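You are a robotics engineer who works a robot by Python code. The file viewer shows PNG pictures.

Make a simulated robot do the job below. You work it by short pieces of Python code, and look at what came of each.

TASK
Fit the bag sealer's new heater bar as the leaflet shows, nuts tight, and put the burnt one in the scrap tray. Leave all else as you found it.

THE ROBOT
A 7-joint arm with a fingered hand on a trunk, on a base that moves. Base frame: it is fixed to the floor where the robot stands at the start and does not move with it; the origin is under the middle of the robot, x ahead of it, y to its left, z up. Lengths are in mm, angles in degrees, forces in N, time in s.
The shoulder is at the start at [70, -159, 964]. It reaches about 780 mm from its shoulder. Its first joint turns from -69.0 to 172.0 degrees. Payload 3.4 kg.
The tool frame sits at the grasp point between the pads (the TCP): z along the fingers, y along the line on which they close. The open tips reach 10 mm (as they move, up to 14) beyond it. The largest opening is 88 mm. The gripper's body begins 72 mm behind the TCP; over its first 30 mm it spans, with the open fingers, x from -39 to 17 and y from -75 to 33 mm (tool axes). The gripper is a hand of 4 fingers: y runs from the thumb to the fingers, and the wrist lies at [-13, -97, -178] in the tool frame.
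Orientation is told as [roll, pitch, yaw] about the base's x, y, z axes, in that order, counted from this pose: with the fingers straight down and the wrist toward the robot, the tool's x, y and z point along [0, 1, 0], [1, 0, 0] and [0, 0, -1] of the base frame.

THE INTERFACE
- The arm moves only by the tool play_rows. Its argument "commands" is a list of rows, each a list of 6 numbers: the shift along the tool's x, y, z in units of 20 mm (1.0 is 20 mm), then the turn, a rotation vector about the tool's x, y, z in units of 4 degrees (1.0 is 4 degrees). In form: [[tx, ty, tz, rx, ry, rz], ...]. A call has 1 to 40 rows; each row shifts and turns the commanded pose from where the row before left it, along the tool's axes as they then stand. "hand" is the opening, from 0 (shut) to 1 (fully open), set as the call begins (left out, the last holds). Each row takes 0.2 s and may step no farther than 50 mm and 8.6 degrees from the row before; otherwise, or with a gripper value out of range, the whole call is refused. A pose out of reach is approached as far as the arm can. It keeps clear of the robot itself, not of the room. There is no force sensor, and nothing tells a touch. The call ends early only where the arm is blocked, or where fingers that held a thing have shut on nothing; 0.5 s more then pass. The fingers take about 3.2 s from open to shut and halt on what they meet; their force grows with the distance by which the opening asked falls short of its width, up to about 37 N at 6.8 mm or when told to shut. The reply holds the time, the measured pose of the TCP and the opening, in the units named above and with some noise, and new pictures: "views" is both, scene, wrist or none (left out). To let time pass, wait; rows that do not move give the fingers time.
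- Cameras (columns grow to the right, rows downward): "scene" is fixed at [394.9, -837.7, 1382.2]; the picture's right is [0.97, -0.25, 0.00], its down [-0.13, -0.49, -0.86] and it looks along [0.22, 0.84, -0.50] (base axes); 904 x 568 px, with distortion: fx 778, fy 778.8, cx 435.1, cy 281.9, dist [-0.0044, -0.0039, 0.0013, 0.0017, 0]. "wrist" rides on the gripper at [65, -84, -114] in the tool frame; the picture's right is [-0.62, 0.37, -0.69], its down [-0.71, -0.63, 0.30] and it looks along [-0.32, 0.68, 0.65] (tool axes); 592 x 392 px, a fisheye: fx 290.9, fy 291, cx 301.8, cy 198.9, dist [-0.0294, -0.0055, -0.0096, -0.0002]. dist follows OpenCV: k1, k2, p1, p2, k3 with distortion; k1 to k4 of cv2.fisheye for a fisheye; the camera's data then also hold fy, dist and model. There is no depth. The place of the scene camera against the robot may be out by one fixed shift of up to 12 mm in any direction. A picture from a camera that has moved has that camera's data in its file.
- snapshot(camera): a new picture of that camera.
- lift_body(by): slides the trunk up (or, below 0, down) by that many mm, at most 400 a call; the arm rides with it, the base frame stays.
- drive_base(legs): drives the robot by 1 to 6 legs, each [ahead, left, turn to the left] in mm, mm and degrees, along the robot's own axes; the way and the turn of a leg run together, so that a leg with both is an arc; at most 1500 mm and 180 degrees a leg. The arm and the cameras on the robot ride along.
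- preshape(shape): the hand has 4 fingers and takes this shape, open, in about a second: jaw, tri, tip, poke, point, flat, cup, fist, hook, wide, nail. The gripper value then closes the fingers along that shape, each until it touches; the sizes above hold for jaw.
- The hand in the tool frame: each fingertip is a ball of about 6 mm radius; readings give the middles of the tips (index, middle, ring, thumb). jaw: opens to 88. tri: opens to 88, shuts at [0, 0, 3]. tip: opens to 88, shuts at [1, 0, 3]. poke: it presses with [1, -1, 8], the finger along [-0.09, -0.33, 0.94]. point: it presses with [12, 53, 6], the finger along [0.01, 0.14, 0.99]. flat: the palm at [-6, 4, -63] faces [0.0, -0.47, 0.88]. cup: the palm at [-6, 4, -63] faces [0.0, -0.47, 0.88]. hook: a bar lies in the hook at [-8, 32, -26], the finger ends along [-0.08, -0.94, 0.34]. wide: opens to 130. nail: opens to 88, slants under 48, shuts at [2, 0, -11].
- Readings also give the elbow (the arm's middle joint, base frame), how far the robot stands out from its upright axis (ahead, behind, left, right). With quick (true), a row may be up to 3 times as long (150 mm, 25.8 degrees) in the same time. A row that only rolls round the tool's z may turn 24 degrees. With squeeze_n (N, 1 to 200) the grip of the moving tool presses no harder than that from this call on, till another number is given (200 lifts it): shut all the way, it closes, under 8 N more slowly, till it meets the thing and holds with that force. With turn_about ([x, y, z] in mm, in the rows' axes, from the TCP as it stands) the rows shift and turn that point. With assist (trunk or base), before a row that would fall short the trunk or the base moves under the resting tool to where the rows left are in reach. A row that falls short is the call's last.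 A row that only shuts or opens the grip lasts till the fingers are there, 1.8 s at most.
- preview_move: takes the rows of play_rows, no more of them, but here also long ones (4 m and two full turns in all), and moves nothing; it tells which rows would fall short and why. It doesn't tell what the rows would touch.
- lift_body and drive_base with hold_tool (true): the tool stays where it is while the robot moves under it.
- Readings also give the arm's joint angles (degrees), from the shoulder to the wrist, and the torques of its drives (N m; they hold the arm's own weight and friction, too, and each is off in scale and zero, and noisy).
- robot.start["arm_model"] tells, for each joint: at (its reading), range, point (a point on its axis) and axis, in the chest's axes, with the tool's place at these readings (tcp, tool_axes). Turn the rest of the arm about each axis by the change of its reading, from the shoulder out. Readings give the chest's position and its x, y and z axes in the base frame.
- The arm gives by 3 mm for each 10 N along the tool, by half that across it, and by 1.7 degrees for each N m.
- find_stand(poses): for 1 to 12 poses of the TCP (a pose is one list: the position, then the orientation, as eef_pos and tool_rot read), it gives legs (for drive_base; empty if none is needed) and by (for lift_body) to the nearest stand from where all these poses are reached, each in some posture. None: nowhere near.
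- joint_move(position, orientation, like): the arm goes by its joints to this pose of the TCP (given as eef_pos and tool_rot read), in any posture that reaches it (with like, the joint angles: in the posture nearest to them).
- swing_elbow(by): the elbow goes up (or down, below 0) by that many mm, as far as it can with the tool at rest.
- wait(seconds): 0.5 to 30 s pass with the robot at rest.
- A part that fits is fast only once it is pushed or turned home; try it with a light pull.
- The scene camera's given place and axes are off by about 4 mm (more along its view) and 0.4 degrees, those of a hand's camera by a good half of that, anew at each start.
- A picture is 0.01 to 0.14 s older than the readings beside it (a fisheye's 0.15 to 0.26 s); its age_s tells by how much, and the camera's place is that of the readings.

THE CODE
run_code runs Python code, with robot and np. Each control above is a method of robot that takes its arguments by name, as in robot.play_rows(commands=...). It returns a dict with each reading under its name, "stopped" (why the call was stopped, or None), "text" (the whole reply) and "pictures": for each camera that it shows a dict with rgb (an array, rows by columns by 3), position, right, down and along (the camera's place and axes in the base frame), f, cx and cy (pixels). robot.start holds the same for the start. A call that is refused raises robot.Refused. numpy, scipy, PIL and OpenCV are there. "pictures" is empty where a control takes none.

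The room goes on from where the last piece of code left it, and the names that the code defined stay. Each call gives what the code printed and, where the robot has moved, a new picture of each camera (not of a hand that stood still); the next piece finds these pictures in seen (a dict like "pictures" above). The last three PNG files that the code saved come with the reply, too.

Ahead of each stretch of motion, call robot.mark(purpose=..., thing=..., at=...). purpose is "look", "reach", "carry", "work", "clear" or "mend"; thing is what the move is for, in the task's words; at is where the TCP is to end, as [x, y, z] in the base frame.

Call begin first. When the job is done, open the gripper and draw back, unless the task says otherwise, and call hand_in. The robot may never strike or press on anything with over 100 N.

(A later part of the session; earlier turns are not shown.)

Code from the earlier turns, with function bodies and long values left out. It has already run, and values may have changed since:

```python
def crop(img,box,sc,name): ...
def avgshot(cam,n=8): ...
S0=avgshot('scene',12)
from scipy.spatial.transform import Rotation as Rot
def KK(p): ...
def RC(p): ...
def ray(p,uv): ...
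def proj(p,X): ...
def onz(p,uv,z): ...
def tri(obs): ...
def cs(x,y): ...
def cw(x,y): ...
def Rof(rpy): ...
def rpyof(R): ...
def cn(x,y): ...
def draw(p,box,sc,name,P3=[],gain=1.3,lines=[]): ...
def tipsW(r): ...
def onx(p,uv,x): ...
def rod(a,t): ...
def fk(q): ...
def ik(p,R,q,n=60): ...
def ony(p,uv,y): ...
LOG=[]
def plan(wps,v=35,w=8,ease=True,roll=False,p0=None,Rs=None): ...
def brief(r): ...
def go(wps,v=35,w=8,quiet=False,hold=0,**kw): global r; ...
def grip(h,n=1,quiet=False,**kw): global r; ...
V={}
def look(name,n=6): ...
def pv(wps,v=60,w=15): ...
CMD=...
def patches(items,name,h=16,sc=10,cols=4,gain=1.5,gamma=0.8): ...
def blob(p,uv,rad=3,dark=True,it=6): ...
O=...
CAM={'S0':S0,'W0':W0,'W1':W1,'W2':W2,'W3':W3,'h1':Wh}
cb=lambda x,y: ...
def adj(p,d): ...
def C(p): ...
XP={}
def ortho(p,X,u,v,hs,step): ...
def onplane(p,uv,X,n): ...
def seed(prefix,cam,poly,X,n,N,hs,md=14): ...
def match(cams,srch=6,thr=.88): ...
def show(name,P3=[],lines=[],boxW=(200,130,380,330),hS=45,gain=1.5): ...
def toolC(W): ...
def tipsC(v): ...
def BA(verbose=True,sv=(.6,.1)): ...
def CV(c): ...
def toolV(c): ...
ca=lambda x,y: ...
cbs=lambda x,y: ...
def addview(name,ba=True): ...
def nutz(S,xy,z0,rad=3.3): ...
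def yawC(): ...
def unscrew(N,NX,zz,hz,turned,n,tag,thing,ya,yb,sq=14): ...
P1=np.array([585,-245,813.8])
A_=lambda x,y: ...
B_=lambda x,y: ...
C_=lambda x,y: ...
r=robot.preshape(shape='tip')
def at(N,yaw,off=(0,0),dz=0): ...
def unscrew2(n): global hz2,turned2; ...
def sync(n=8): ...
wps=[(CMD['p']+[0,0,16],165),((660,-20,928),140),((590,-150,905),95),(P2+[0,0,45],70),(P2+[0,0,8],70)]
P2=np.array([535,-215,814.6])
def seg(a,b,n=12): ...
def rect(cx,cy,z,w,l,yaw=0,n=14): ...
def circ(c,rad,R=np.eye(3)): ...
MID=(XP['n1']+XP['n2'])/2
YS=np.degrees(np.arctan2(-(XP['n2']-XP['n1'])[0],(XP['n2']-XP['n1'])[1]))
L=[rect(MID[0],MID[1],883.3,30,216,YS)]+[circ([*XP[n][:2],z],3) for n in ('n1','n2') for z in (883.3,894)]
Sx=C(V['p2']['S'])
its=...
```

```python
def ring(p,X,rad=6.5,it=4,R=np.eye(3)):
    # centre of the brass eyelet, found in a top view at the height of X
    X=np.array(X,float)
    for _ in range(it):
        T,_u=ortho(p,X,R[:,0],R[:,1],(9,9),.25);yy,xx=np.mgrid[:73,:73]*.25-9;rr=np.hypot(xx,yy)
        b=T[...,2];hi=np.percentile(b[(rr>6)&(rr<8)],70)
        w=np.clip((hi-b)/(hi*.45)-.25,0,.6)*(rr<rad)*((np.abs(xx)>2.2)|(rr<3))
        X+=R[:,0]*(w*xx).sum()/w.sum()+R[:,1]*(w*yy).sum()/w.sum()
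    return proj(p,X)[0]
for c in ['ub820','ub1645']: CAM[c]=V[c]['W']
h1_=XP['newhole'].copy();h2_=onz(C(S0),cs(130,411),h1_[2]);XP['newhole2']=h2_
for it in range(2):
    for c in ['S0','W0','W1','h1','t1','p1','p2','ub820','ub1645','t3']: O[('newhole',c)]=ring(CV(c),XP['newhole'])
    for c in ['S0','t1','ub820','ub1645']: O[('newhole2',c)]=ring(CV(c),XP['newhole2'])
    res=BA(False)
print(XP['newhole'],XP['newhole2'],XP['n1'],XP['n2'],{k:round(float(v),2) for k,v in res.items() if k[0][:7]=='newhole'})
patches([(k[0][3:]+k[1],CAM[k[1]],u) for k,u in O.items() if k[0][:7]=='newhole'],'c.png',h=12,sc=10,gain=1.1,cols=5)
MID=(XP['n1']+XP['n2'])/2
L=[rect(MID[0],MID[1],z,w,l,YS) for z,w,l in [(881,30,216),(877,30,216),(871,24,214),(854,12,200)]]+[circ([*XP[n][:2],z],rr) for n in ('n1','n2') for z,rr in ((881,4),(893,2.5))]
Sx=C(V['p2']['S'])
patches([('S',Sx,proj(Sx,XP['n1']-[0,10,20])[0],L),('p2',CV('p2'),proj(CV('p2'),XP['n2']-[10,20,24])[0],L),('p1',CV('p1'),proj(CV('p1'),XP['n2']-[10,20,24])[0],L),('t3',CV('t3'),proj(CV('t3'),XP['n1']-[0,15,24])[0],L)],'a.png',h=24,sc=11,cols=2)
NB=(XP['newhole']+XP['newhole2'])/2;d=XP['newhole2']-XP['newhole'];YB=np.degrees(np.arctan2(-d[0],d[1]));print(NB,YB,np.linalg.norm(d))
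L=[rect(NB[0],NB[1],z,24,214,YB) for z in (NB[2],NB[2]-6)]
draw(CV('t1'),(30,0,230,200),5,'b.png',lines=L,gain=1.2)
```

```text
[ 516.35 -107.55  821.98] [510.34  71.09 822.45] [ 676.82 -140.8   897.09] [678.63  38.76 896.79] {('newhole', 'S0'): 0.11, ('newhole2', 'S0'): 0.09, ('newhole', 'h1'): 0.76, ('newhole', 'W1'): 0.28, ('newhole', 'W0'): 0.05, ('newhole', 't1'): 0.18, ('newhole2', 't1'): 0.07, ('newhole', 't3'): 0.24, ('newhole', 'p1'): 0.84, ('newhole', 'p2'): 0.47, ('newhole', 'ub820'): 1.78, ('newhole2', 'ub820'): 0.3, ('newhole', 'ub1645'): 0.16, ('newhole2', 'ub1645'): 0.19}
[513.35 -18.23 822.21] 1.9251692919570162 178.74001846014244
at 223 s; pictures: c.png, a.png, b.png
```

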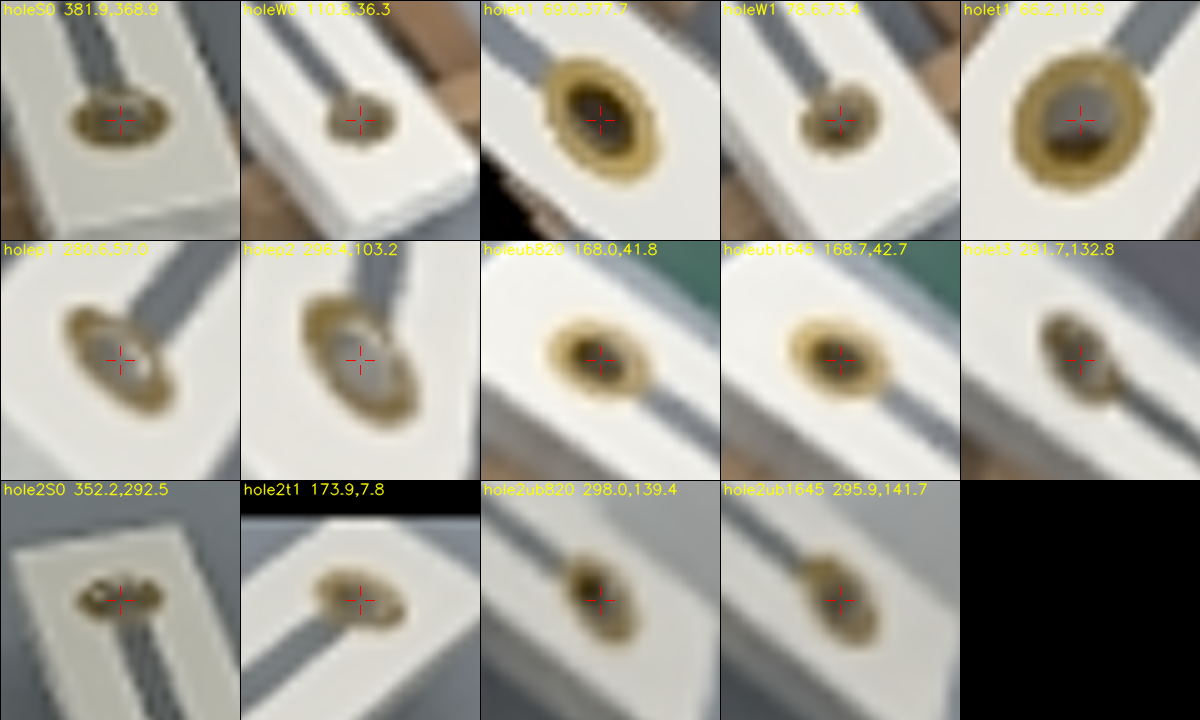

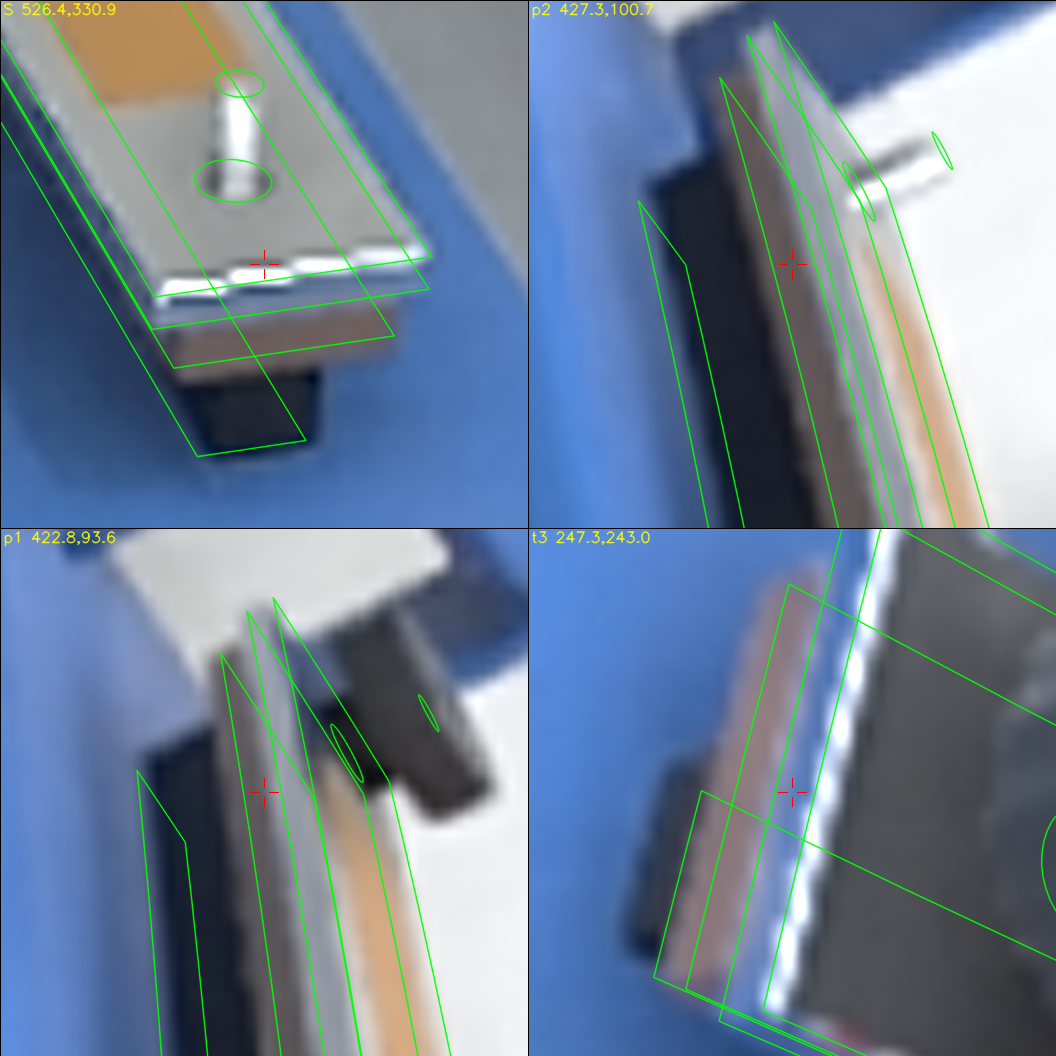

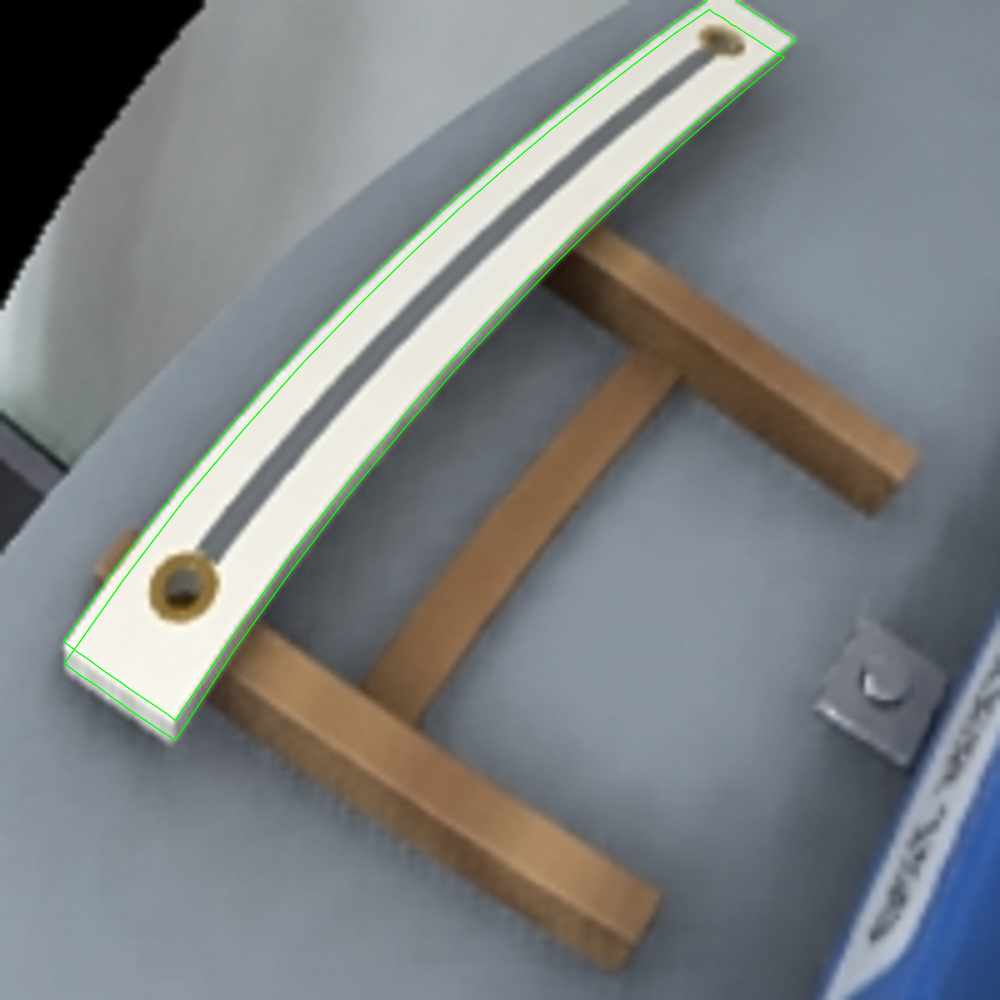

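```python
MID=(XP['n1']+XP['n2'])/2;d=XP['n2']-XP['n1'];YS=float(np.degrees(np.arctan2(-d[0],d[1])));print(MID,YS)
print('rack',[onz(CV('t1'),(30+x/5-.5,y/5-.5),816) for x,y in [(662,895),(628,940),(921,457),(897,487)]])
GC=np.array([MID[0],MID[1],880.4])
wps=[(P2+[0,0,35],68),((610,-160,905),40),((665,-75,925),8),(GC+[0,0,30],YS)]
print(pv(wps+[(GC,YS),(GC+[0,0,25],YS),((600,-50,895),0),((572,-50,865),0),((572,-50,820),0)]))
robot.mark(purpose='reach',thing='cover strip',at=list(GC))
go(wps,v=[18,30,30,12],w=8)
r=robot.preshape(shape='tri')
go([(GC+[0,0,6],YS),(GC,YS)],v=[4,3],hand=0.48,hold=1);print(r['fingertips'])
addview('c1');res=BA(False);p,R=toolV('c1');print(p,rpyof(R));sync()
show('c1',lines=[rect(MID[0],MID[1],z,30,216,YS) for z in (880.5,876.5)])
print(pv([(GC+[0,0,25],YS),((600,-50,895),0),((572,-50,865),0),((572,-50,820),0)]))
```

```text
[677.72 -51.02 896.94] -0.5781191609616606
rack [array([ 606.92, -102.71,  816.  ]), array([ 605.34, -111.92,  816.  ]), array([607.84,   5.7 , 816.  ]), array([607.08,  -4.89, 816.  ])]
(13, 'every row is in reach')
t 226.3 pos [677.4, -49.9, 910.9] rot [-0.1, 0.2, -0.8] err [-0.3  1.1  0.5] op 41.3 q [129   7  21 115  46  31 -47] tq [9.45, 0.11, 2.94, -2.4, -0.1, 0.49, -0.05] 
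t 229.2 pos [679.5, -51.1, 881.8] rot [0.0, 0.2, -0.7] err [ 1.8 -0.1  1.4] op 42.0 q [123   8  21 113  41  34 -44] tq [9.2, 0.82, 2.61, -2.24, -0.28, 0.47, -0.1] 
[[7.2, 26.6, 2.7], [-7.2, 26.8, 2.6], [-21.2, -5.4, -48.0], [-0.1, -27.4, 1.7]]
[677.86 -50.07 881.87] [ 0.04  0.15 -0.75]
sync [ 0.3  -0.38 -0.17] [-0.01 -0.04 -0.21]
(5, 'every row is in reach')
at 229 s; pictures: scene, wrist, a.png, b.png
```

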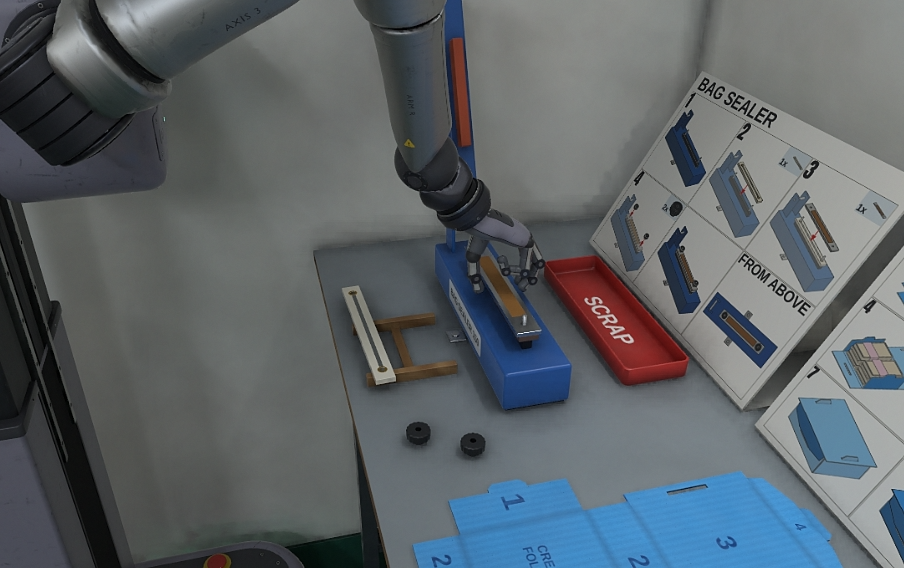

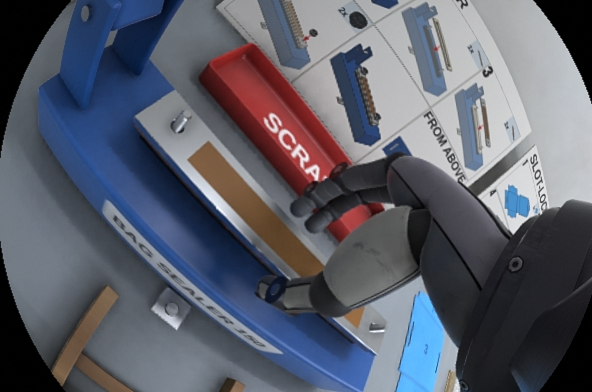

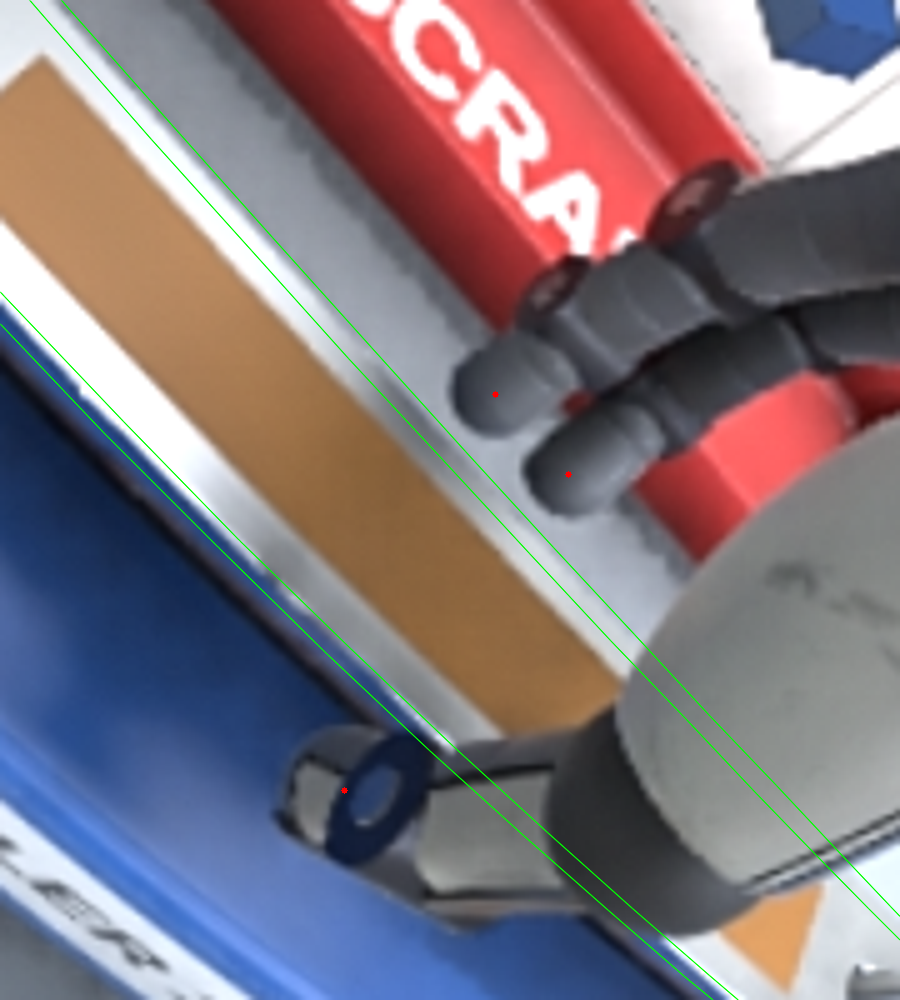

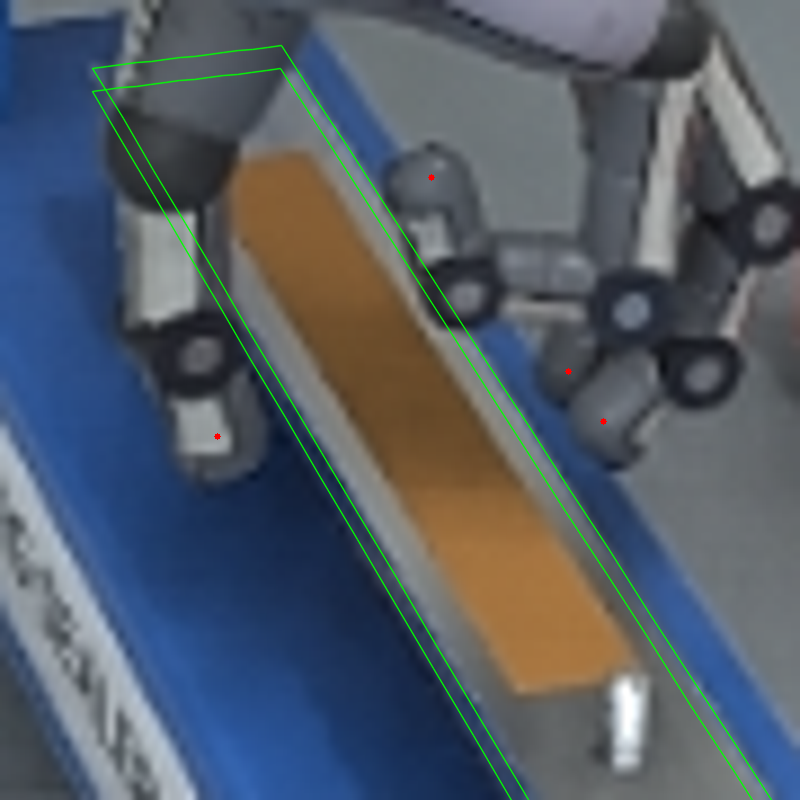

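```python
GC=np.array([677.7,-51.3,879.2])
robot.mark(purpose='reach',thing='cover strip',at=list(GC))
go([(GC,YS)],hand=0,squeeze_n=10,hold=4);print(r['fingertips']);addview('c2')
robot.mark(purpose='carry',thing='cover strip, to the rack',at=[572,-50,820])
go([(GC+[0,0,22],YS)],v=3.2);print(r['fingertips']);addview('c3');res=BA(False)
for c in ('c1','c2','c3'): print(c,toolV(c)[0],rpyof(toolV(c)[1]))
dz=toolV('c3')[0][2]-toolV('c2')[0][2]
L=[rect(MID[0],MID[1],880.5+dz,30,216,YS)]
draw(CV('c3'),(110,70,410,380),3.5,'a.png',lines=L,gain=1.2)
draw(C(V['c3']['S']),(450,215,570,355),7,'b.png',lines=L,gain=1.5)
```

```text
t 230.9 pos [677.7, -50.4, 879.2] rot [0.0, 0.2, -0.9] err [0.  0.9 0. ] op 25.7 q [122   9  22 113  41  35 -46] tq [9.86, 0.39, 3.02, -1.72, -0.22, 0.32, -0.09] 
[[7.1, 18.0, 4.4], [-6.6, 17.6, 3.9], [-21.0, -6.1, -51.4], [-0.1, -20.8, 1.9]]
t 232.7 pos [677.8, -50.4, 900.5] rot [0.0, 0.2, -0.8] err [ 0.1  0.9 -0.7] op 25.7 q [127   8  22 115  44  32 -47] tq [10.04, -0.03, 2.75, -2.06, -0.14, 0.36, -0.13] 
[[7.1, 18.0, 4.4], [-6.6, 17.6, 3.9], [-21.4, -4.3, -54.5], [-0.1, -20.8, 1.9]]
c1 [677.94 -49.94 882.06] [ 0.04  0.13 -0.74]
c2 [677.45 -49.74 879.09] [-0.05  0.27 -0.87]
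c3 [677.59 -50.28 899.73] [ 0.    0.42 -0.87]
at 233 s; pictures: scene, wrist, a.png, b.png
```

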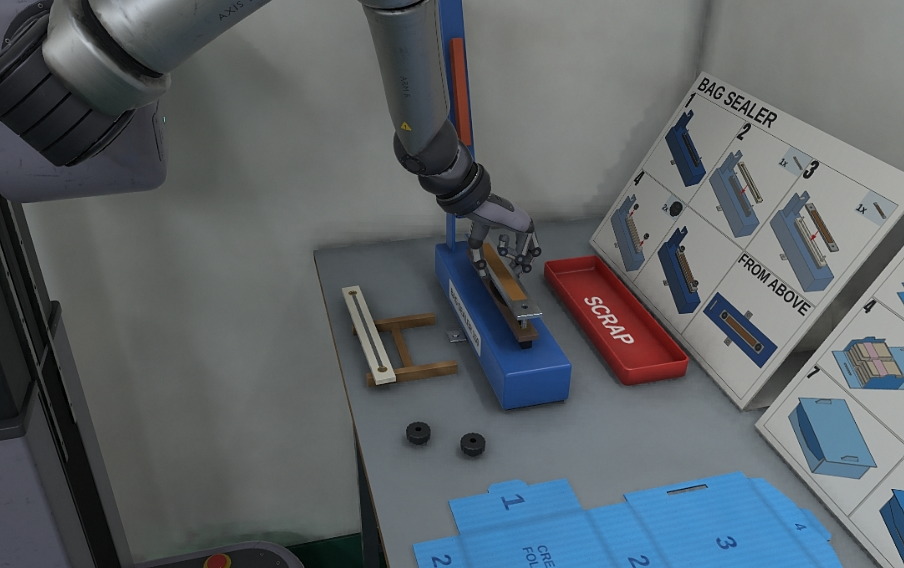

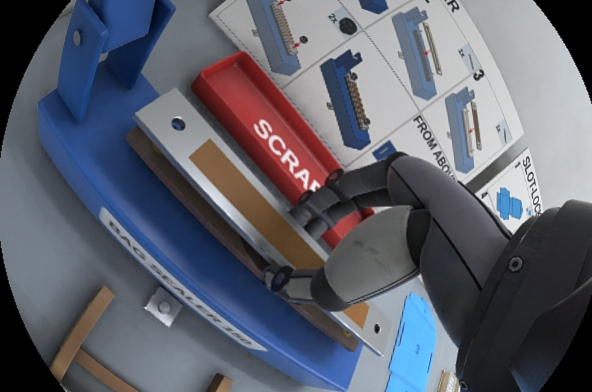

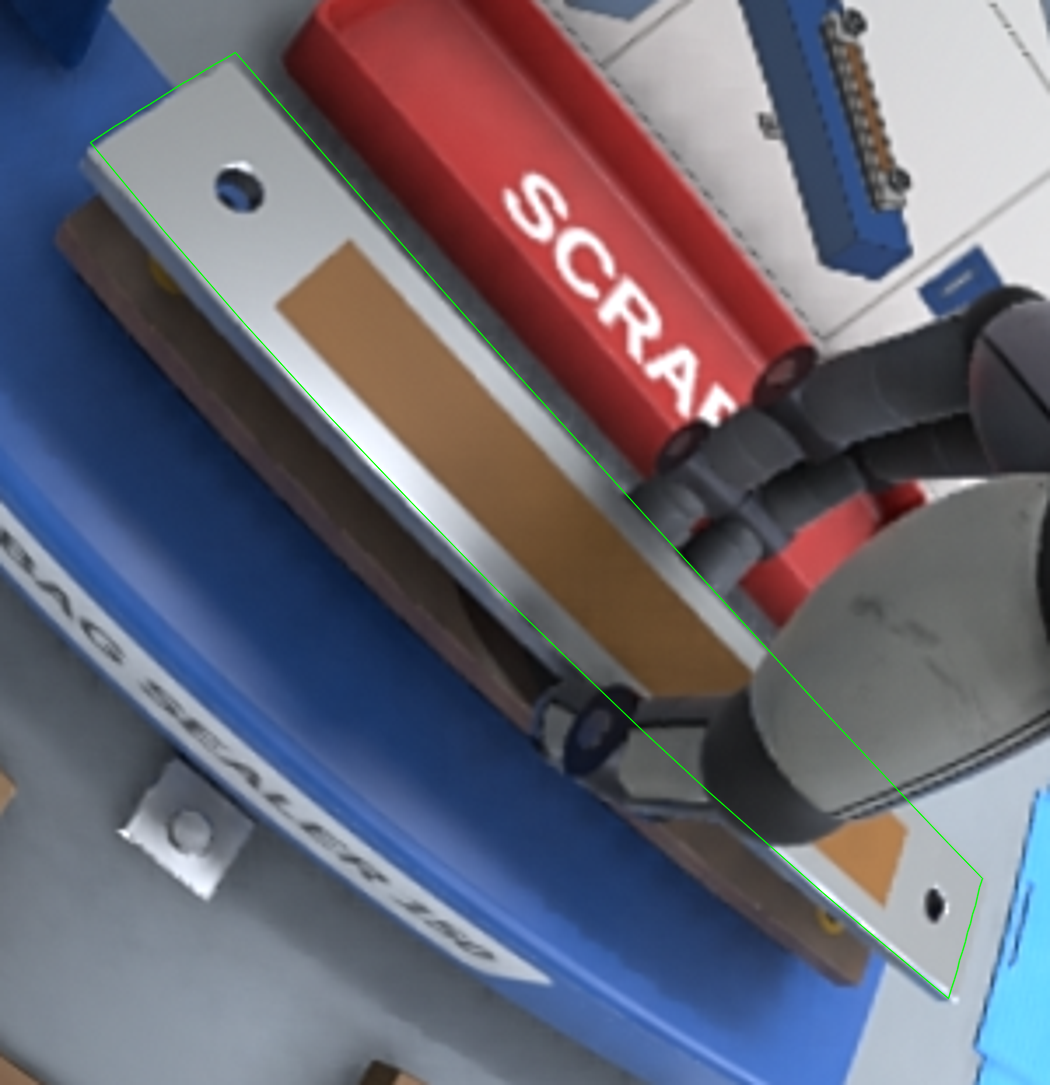

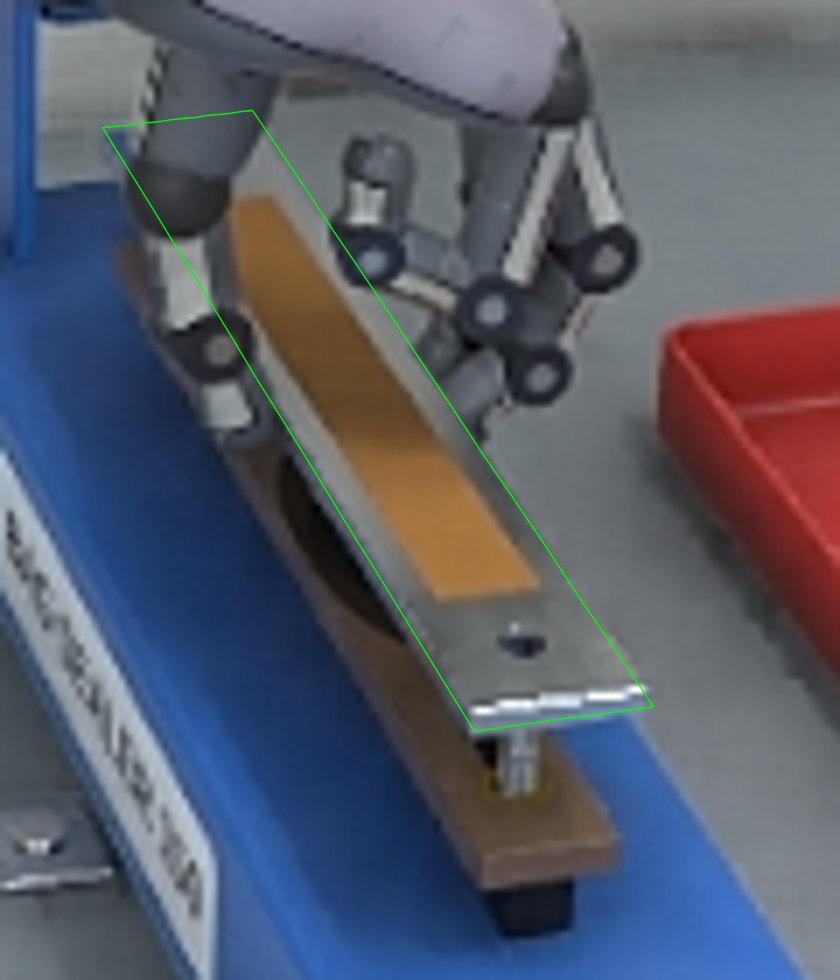

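```python
PC=np.array([573,-52,818.3])
wps=[(GC+[-3,0,27],YS),((615,-51,900),0),((578,-52,868),0),(PC+[0,0,14],0),(PC+[0,0,3],[.6,0,0]),(PC,[1,0,0])]
print(pv(wps))
robot.mark(purpose='carry',thing='cover strip, to the rack',at=list(PC))
go(wps,v=[6,16,16,12,4,1.6],hold=1);print(r['fingertips']);addview('c4');res=BA(False);print(toolV('c4')[0])
L=[rect(PC[0],PC[1]-.7,820,30,216,0)]
draw(CV('c4'),(110,70,410,380),3.5,'a.png',lines=L,gain=1.2)
draw(C(V['c4']['S']),(350,270,490,410),7,'b.png',lines=L,gain=1.5)
```

```text
(7, 'every row is in reach')
t 236.7 pos [574.9, -50.3, 817.8] rot [1.1, 0.1, 0.2] err [ 1.9  1.7 -0.5] op 25.7 q [110  12  23 127  21  56 -30] tq [8.54, 0.58, 3.09, -0.12, -0.32, 0.62, -0.07] 
[[7.1, 18.0, 4.4], [-6.6, 17.6, 3.9], [-21.4, -4.3, -54.5], [-0.1, -20.8, 1.9]]
[573.52 -51.22 819.53]
at 237 s; pictures: scene, wrist, a.png, b.png
```

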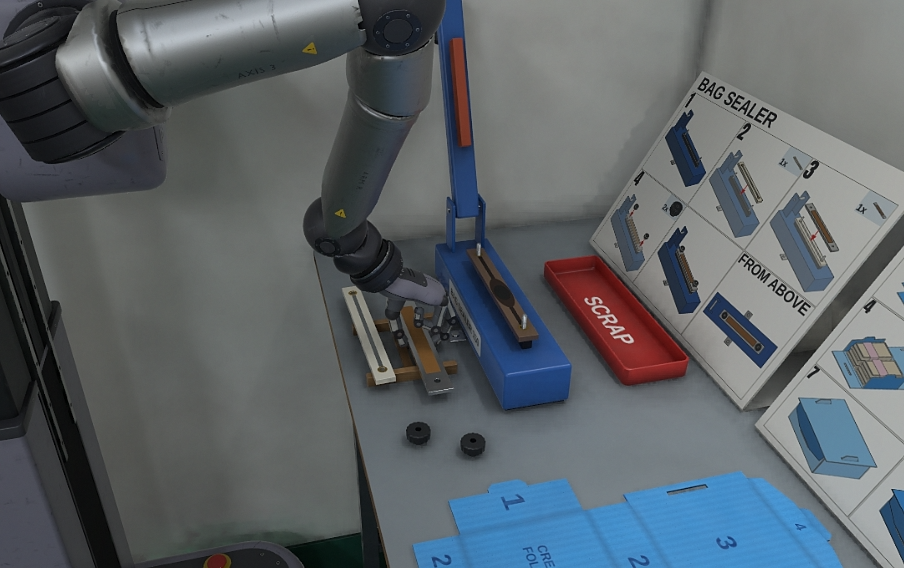

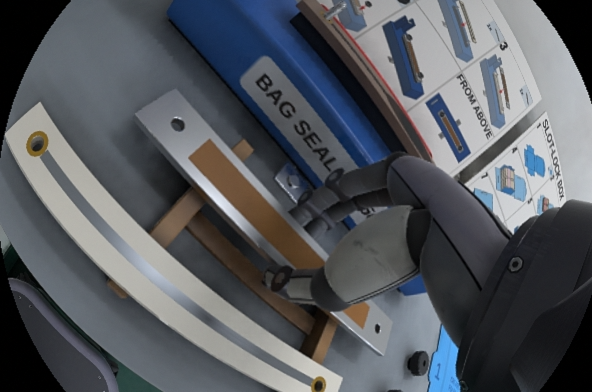

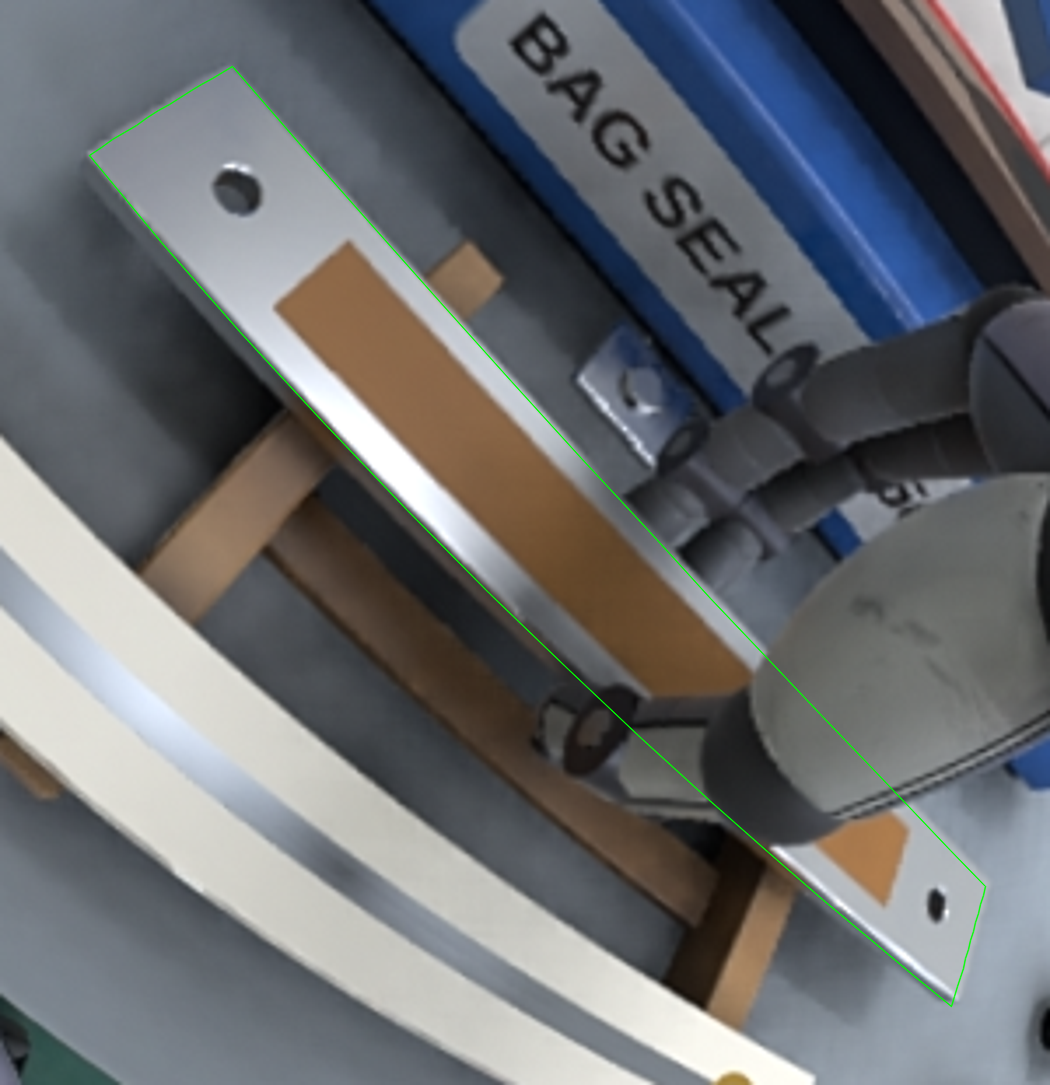

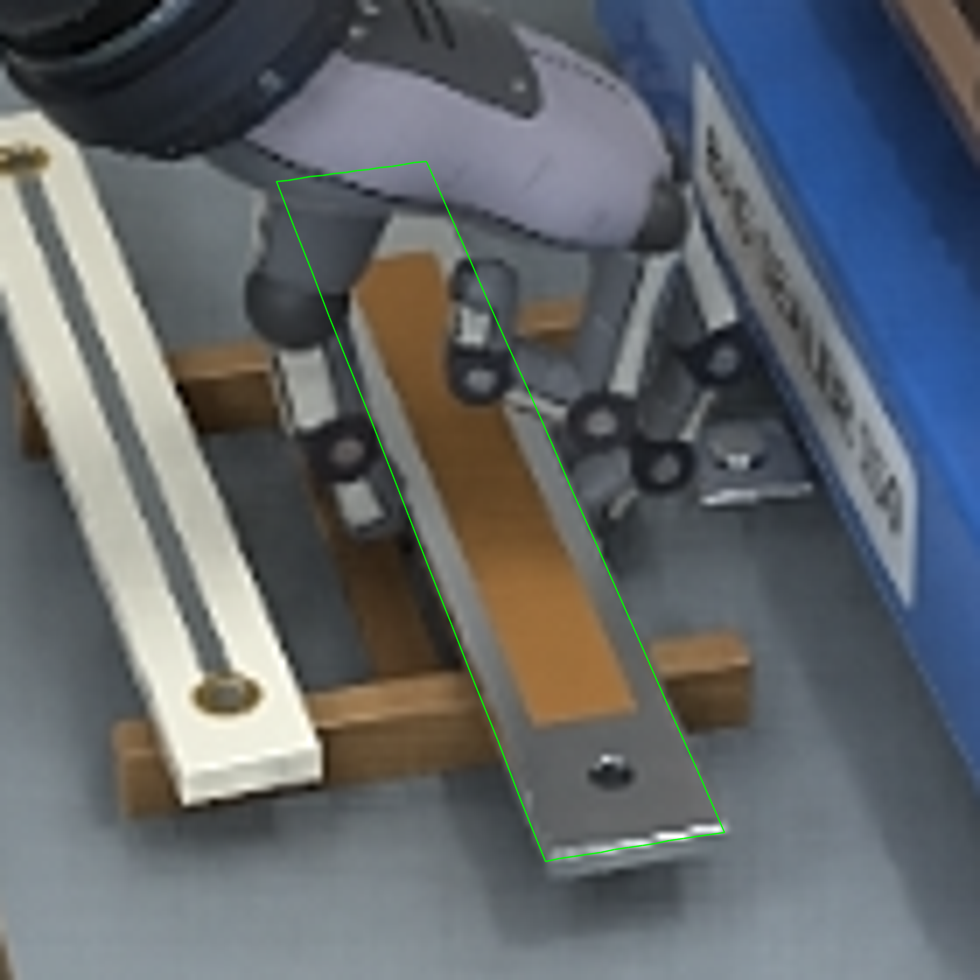

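```python
robot.mark(purpose='clear',thing='cover strip',at=[578,-52,868])
grip(0.47);look('c5',4)
GB=np.array([677.7,-51.5,875.8])
wps=[(PC+[0,0,16],[.5,0,0]),((580,-52,870),0),((620,-52,902),0),((665,-51.5,908),YS),(GB+[0,0,22],YS),(GB+[0,0,5],YS),(GB,YS)]
print(pv(wps))
robot.mark(purpose='reach',thing='burnt heater bar',at=list(GB))
go(wps,v=[8,20,26,24,10,6,2.5],hold=1);print(r['fingertips']);addview('b1');res=BA(False);print(toolV('b1')[0]);sync()
L=[rect(MID[0],MID[1],z,24,214,YS) for z in (876.5,870.5)]+[circ([*XP[n][:2],z],rr) for n in ('n1','n2') for z,rr in ((876.5,5.5),(893,2))]
draw(CV('b1'),(110,70,410,380),3.5,'a.png',tipsC(V['b1']),lines=L,gain=1.4)
draw(C(V['b1']['S']),(450,215,570,355),7,'b.png',tipsC(V['b1']),lines=L,gain=1.5)
print('tray',[tri([(C(S0),a),(CV('h1'),cb(*b))]) for a,b in [((625,370),(808,567)),((688,359),(897,440)),((545,262),(358,35))]])
```

```text
t 237.9 pos [574.8, -50.2, 818.1] rot [1.1, 0.1, 0.2] err [ 1.8  1.8 -0.2] op 40.8 q [110  12  23 127  21  56 -30] tq [8.5, -0.13, 2.92, 0.24, -0.22, 0.45, -0.11] 
   tips [[6.7, 26.6, 3.8], [-7.0, 27.3, 2.8], [-20.2, -6.9, -48.3], [-0.3, -26.9, 1.6]]
(7, 'every row is in reach')
t 241.3 pos [678.1, -51.2, 875.1] rot [0.1, 0.2, -0.3] err [ 0.4  0.3 -0.7] op 41.5 q [122   9  22 112  39  34 -45] tq [9.54, 0.86, 2.87, -2.18, -0.27, 0.48, -0.07] 
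[[6.7, 26.6, 3.8], [-7.0, 27.3, 2.8], [-20.9, -5.2, -47.2], [-0.3, -26.9, 1.6]]
[679.25 -50.15 875.95]
sync [ 0.22  0.51 -0.35] [ 0.03 -0.02  0.01]
tray [(array([ 791.6 , -181.89,  823.13]), [0.51, 0.51]), (array([ 872.49, -183.28,  825.25]), [0.59, 0.59]), (array([796.5 ,  84.18, 823.26]), [0.54, 0.54])]
at 241 s; pictures: scene, wrist, a.png, b.png
```

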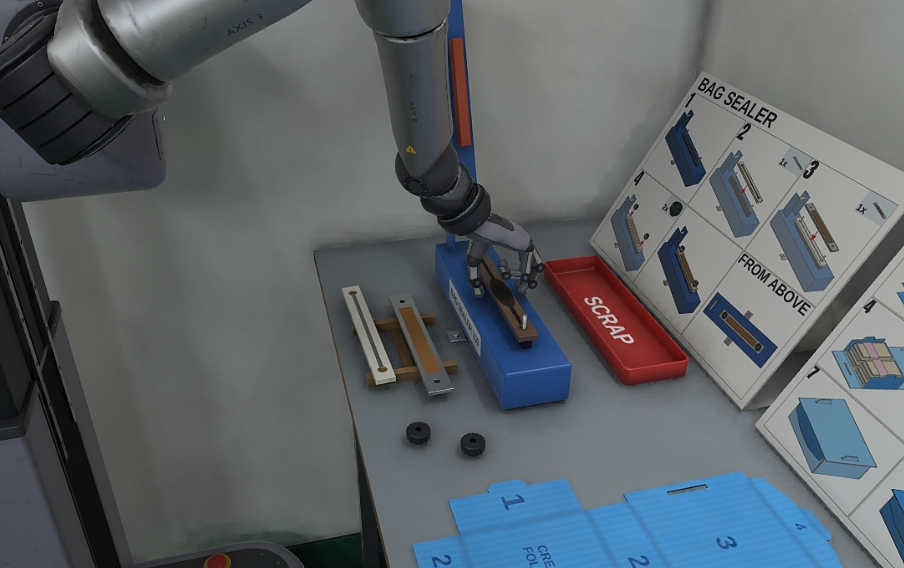

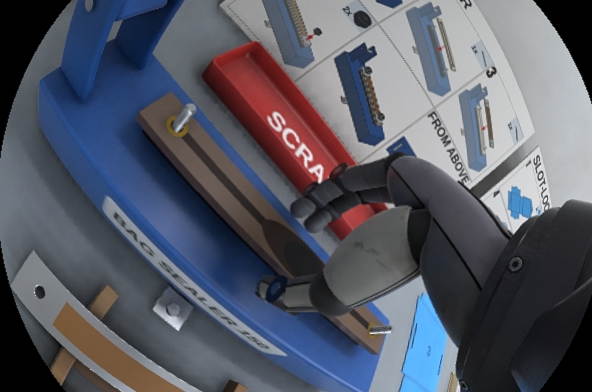

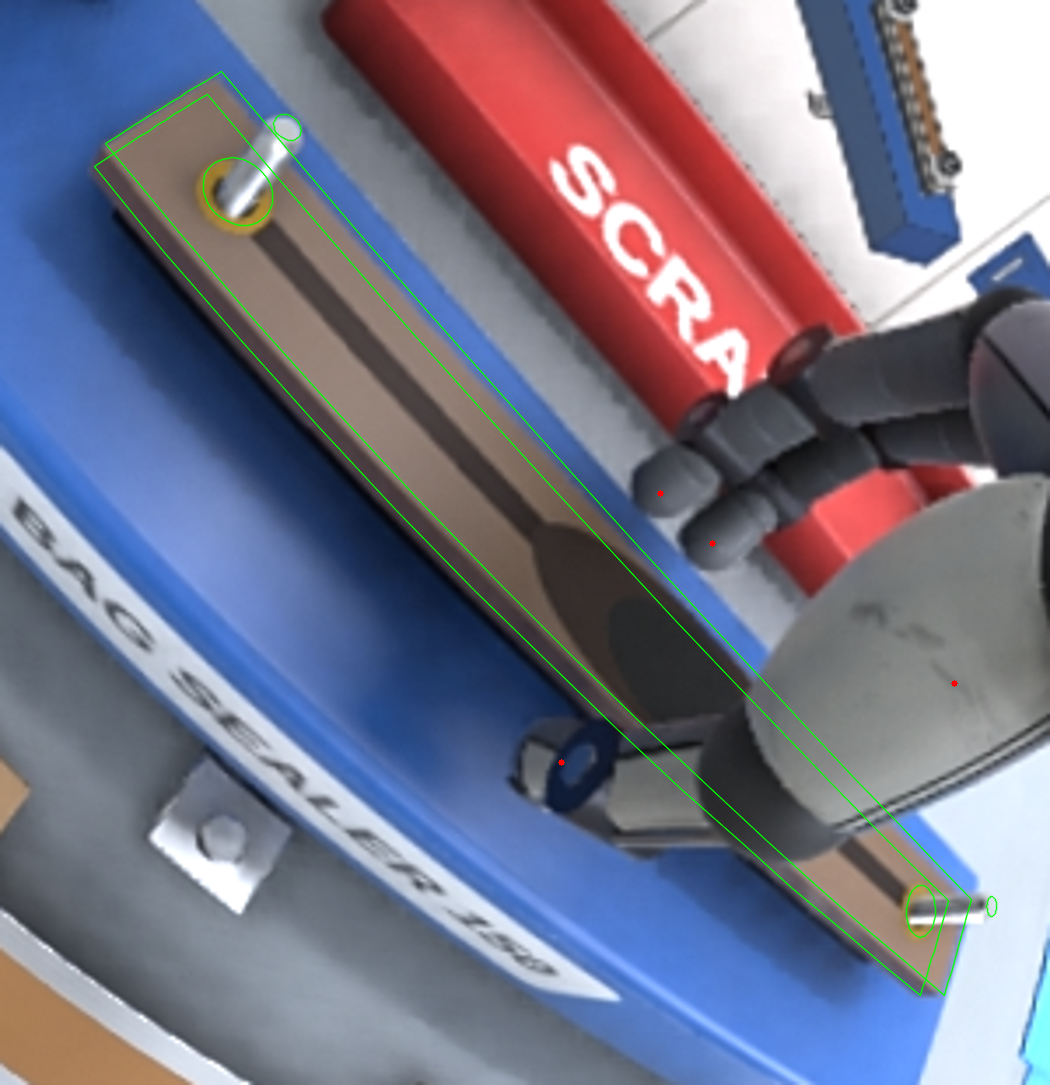

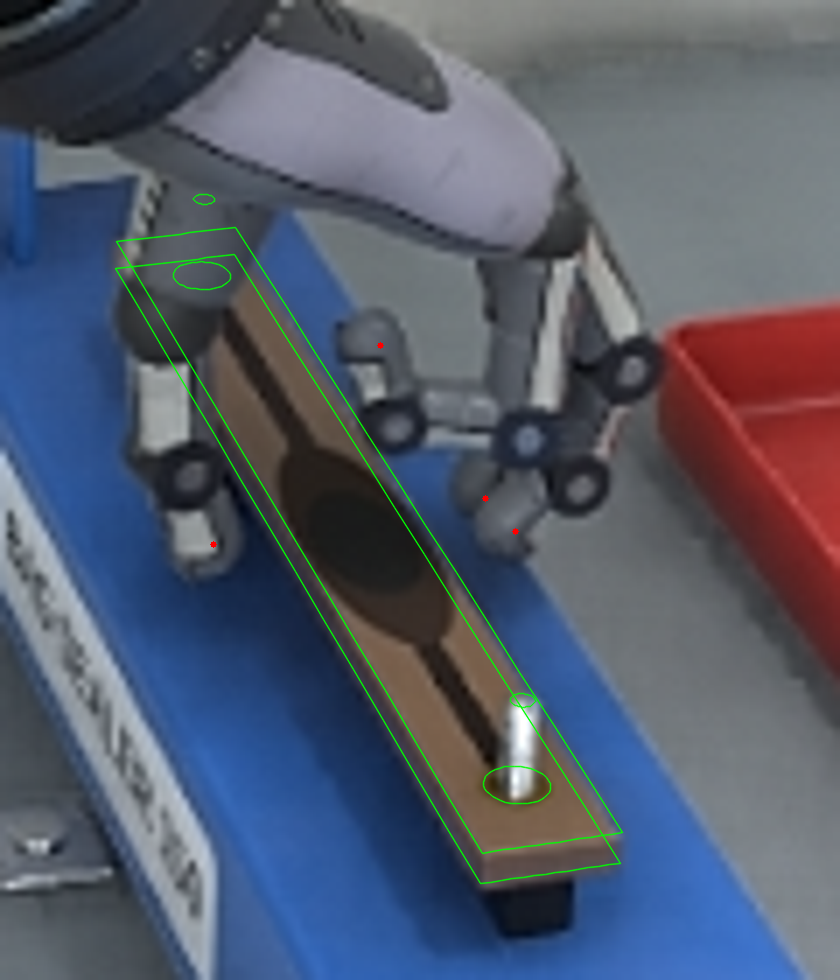

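```python
GB=np.array([678.3,-51.2,877.0])
robot.mark(purpose='reach',thing='burnt heater bar',at=list(GB))
go([(GB,YS)],hand=0,squeeze_n=10,hold=4);print(r['fingertips']);addview('b2')
PT=np.array([830.5,-50,816.])
robot.mark(purpose='carry',thing='burnt heater bar, to the scrap tray',at=list(PT))
go([(GB+[0,0,31],YS)],v=3.5);print(r['fingertips']);addview('b3');res=BA(False)
for c in ('b2','b3'): print(c,toolV(c)[0],rpyof(toolV(c)[1]))
dz=toolV('b3')[0][2]-toolV('b2')[0][2]
L=[rect(MID[0],MID[1],876.5+dz,24,214,YS)]
draw(CV('b3'),(110,70,410,380),3.5,'a.png',lines=L,gain=1.2)
draw(C(V['b3']['S']),(450,215,570,355),7,'b.png',lines=L,gain=1.5)
```

```text
t 242.9 pos [678.1, -51.6, 875.3] rot [0.1, 0.2, -0.3] err [-0.2 -0.4 -1.7] op 17.1 q [122   9  22 112  39  34 -45] tq [10.45, 0.9, 2.83, -1.82, -0.18, 0.4, -0.11] 
[[8.2, 14.0, 4.6], [-7.4, 14.2, 2.9], [-21.0, -6.6, -49.6], [-0.7, -18.5, 1.8]]
t 245.2 pos [680.1, -50.0, 907.3] rot [0.1, 0.1, -0.3] err [ 1.8  1.2 -0.7] op 17.3 q [128   7  21 115  44  31 -47] tq [9.97, 0.05, 2.39, -2.09, -0.11, 0.33, -0.14] 
[[7.0, 13.0, 3.9], [-8.1, 14.3, 3.3], [-20.9, -4.1, -55.3], [0.2, -18.2, 3.2]]
b2 [678.91 -50.71 875.27] [ 0.06  0.21 -0.35]
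b3 [679.25 -50.69 905.57] [ 0.13  0.3  -0.34]
at 245 s; pictures: scene, wrist, a.png, b.png
```

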